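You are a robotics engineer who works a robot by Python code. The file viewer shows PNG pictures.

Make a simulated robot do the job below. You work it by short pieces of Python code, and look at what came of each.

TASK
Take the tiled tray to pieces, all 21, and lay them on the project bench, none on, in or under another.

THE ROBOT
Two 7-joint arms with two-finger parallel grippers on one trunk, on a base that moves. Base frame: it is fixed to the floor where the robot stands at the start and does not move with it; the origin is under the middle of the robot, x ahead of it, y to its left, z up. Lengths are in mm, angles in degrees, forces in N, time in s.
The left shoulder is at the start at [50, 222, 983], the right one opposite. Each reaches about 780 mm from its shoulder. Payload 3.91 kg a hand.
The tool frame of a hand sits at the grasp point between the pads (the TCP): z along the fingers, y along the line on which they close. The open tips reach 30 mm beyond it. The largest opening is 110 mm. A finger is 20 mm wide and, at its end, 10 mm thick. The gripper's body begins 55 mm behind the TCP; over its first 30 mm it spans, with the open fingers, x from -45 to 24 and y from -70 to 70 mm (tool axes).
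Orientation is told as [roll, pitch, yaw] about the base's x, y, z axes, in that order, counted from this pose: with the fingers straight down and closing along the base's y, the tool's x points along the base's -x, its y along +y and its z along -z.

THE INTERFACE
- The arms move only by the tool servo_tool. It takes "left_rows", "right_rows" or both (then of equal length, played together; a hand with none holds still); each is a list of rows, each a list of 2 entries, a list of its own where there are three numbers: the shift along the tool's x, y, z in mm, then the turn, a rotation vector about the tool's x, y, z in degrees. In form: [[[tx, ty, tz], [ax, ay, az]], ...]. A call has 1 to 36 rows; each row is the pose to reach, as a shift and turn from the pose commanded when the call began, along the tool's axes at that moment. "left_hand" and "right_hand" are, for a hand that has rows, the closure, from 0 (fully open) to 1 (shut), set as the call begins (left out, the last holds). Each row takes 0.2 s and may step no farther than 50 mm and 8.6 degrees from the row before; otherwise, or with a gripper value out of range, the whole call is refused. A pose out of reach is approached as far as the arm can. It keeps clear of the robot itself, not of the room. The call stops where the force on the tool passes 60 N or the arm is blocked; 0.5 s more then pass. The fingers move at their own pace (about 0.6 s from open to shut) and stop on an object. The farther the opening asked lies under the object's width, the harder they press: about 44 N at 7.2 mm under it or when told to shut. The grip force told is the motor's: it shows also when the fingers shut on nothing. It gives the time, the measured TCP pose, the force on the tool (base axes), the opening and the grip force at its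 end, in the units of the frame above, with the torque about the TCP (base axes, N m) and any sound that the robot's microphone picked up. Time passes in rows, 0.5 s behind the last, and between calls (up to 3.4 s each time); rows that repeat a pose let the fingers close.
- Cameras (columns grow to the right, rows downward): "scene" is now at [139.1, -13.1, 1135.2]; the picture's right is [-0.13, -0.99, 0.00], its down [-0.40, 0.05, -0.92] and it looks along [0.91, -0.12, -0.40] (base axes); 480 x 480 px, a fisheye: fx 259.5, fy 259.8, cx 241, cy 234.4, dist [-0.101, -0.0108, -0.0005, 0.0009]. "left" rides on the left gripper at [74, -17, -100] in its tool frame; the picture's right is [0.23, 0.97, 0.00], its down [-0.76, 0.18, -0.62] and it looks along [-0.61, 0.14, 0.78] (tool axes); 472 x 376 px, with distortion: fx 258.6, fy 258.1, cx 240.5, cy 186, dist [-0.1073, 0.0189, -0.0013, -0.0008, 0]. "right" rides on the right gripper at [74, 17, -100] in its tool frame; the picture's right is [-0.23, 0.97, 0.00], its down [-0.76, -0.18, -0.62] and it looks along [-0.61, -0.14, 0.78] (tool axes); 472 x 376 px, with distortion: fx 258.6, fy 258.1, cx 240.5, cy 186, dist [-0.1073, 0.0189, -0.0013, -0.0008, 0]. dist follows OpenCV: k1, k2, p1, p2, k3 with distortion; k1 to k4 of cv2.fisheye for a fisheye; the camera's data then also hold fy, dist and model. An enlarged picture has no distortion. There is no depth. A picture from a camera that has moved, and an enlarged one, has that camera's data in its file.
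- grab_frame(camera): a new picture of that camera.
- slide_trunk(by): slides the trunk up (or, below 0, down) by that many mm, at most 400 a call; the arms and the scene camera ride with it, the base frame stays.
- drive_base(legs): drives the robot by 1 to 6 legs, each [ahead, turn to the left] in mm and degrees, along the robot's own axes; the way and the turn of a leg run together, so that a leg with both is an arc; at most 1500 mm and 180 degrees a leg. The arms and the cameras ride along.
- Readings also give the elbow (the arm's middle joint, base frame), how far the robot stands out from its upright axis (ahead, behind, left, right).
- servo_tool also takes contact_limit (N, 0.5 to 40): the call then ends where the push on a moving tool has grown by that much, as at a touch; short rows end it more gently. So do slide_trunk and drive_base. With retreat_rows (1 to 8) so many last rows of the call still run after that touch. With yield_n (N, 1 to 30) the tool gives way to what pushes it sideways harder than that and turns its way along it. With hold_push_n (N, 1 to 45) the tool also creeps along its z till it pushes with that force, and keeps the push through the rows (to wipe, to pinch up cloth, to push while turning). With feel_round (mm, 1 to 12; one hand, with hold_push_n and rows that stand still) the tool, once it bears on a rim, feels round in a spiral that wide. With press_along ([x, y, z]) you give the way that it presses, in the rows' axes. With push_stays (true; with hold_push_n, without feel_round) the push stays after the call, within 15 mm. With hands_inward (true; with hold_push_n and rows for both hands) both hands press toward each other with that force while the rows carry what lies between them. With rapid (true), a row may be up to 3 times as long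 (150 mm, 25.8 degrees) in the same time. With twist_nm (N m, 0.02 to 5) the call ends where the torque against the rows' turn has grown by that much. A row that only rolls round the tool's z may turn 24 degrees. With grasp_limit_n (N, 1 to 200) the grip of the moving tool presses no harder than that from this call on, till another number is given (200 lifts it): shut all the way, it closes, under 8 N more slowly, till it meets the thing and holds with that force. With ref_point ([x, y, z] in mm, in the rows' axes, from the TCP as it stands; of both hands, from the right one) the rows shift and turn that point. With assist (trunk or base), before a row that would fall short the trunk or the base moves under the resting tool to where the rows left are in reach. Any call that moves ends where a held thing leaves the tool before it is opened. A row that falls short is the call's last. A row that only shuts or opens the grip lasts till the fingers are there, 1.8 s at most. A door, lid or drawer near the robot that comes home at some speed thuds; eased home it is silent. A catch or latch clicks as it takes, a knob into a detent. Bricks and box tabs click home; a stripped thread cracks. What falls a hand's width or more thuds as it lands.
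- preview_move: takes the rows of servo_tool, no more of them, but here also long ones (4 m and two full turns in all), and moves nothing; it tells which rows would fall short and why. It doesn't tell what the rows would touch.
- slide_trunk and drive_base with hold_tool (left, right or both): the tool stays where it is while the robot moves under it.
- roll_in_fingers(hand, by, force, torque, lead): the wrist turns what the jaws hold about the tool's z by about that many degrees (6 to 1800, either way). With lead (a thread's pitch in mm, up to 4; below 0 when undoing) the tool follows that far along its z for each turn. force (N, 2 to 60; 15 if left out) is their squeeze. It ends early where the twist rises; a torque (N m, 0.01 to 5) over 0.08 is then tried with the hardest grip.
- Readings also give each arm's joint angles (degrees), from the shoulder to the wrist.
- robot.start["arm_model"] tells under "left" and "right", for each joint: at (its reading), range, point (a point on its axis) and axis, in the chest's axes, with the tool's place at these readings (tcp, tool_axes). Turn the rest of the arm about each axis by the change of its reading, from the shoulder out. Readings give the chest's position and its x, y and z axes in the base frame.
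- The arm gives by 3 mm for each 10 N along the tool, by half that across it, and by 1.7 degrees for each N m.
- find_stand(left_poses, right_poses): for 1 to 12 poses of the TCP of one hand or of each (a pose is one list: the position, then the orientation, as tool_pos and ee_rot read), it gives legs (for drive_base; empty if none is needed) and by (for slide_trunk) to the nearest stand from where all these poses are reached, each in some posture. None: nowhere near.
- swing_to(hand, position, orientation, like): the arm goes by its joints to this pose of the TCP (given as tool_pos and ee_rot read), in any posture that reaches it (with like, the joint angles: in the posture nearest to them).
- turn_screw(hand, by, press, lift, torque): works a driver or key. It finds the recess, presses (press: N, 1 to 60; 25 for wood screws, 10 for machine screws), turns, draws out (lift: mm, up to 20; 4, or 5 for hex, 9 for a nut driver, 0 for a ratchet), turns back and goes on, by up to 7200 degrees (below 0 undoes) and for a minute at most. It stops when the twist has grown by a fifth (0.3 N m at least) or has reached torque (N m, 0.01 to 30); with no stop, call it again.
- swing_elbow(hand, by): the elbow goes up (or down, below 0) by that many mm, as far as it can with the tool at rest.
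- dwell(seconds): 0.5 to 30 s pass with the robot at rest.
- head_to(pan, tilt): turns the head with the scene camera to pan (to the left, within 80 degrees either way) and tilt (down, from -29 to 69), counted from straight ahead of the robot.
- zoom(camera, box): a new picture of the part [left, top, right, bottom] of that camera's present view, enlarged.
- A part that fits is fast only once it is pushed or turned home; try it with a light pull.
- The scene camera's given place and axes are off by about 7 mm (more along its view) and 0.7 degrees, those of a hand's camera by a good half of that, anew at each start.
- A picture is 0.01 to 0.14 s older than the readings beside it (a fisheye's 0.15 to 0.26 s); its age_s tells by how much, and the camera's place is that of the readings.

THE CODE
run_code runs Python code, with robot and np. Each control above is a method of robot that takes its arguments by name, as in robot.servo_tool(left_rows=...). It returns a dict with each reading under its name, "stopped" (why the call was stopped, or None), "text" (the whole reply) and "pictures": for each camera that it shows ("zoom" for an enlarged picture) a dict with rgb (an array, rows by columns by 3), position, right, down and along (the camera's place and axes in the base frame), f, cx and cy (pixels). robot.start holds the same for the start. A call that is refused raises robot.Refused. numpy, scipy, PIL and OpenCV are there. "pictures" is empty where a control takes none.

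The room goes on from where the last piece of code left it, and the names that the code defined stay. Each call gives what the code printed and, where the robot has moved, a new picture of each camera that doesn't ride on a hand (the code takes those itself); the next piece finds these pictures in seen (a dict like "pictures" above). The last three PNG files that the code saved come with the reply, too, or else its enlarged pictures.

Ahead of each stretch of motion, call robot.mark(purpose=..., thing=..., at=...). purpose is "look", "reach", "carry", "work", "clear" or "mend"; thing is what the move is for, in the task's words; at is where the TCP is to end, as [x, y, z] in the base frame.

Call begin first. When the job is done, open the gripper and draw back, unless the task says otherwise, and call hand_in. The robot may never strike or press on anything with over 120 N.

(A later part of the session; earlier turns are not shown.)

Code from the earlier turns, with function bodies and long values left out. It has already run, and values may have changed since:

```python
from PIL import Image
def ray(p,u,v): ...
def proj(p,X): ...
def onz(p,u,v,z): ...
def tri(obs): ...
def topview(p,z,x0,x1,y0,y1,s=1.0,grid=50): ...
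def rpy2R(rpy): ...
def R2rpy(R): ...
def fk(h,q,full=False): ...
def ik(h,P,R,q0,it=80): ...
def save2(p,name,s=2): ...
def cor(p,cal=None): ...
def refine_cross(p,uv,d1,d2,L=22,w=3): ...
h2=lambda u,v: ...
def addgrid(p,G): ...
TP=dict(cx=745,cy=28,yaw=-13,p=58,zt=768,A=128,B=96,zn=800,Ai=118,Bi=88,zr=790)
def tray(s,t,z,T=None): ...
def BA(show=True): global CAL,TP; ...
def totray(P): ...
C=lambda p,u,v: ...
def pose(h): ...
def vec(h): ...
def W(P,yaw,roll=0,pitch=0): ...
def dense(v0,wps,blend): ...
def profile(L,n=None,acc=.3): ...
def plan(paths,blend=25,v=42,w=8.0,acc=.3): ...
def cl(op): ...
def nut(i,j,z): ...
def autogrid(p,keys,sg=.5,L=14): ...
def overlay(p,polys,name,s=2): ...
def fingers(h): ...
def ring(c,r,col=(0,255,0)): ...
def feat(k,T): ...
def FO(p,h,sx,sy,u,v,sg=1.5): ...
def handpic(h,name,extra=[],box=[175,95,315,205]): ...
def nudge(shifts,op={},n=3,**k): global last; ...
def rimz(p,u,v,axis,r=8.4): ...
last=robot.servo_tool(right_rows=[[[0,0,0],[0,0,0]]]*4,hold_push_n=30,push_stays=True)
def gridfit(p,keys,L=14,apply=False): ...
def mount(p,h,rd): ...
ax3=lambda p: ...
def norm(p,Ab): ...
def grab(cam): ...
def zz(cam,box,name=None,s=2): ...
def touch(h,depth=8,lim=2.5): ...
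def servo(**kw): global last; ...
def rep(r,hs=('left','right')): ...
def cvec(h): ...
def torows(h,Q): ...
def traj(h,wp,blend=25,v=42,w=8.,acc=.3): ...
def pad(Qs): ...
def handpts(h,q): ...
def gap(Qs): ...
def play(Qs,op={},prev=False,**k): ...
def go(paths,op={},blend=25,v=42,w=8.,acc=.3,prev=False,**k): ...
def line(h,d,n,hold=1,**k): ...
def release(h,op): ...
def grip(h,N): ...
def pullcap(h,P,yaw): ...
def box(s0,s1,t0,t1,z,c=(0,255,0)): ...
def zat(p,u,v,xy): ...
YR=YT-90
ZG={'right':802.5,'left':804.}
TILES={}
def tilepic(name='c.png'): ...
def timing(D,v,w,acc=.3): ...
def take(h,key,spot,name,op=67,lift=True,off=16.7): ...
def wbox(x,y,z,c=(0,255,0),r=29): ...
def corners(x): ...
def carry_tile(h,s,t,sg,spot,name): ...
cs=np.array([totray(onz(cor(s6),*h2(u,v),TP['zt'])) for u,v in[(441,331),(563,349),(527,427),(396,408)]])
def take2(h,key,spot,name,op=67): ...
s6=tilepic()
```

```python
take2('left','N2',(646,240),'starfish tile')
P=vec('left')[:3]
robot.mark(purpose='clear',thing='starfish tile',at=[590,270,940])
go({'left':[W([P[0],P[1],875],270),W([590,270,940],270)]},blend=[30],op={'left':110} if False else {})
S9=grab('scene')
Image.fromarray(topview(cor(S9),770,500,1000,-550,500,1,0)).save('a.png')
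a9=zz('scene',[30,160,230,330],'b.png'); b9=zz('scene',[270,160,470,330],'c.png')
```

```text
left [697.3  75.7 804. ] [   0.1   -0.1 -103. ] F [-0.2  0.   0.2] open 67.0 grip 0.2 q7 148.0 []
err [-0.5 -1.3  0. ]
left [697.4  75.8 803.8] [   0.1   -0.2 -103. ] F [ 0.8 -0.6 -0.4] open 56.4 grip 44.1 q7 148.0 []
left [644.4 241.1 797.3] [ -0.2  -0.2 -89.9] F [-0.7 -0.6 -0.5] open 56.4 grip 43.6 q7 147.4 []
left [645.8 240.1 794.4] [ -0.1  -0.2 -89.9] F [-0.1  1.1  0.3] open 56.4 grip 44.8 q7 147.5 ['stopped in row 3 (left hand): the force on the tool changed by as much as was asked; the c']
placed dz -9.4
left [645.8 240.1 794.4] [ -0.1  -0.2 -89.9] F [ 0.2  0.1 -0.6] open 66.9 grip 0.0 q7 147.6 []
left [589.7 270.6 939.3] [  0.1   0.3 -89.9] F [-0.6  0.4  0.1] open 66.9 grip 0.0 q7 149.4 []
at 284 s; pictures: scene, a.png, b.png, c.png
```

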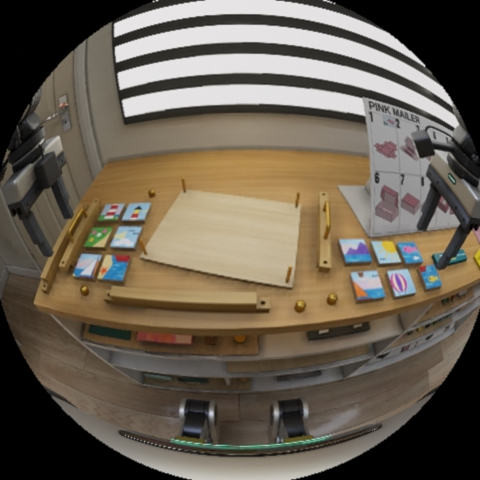

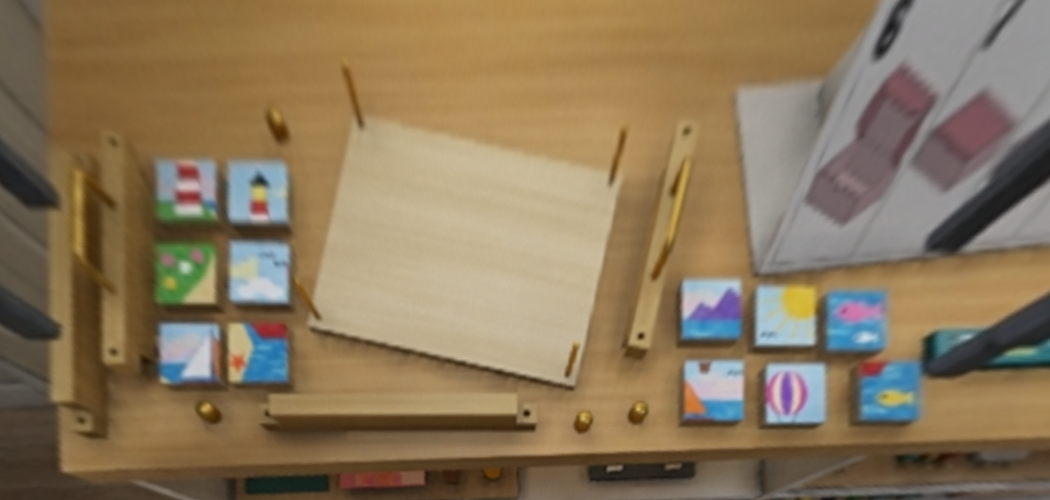

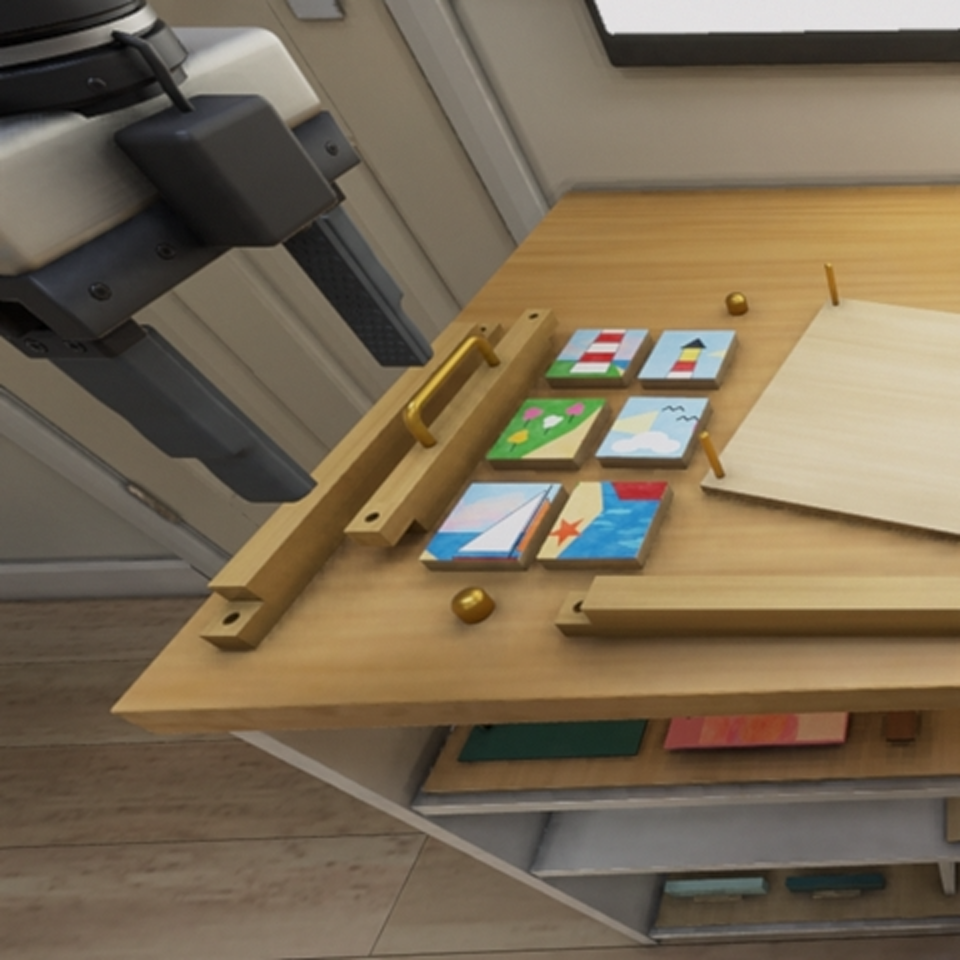

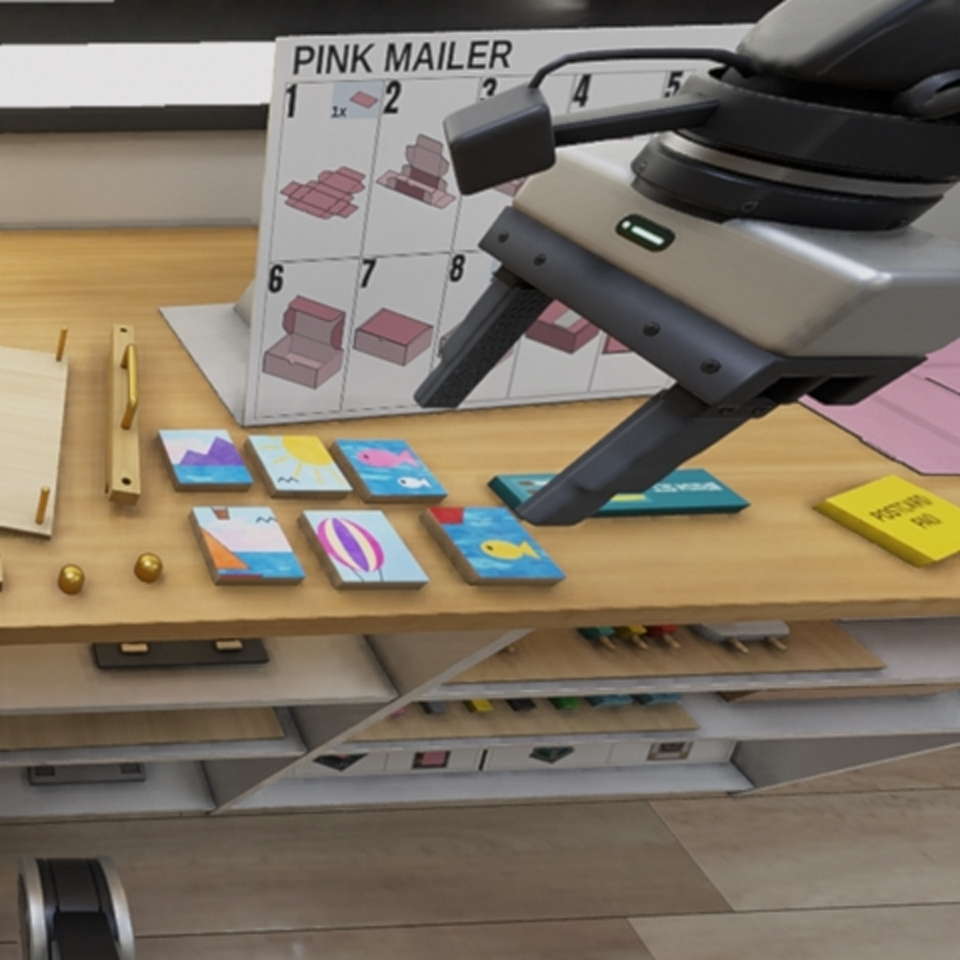

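Request:
hand_in()

```text
Handed in.
```

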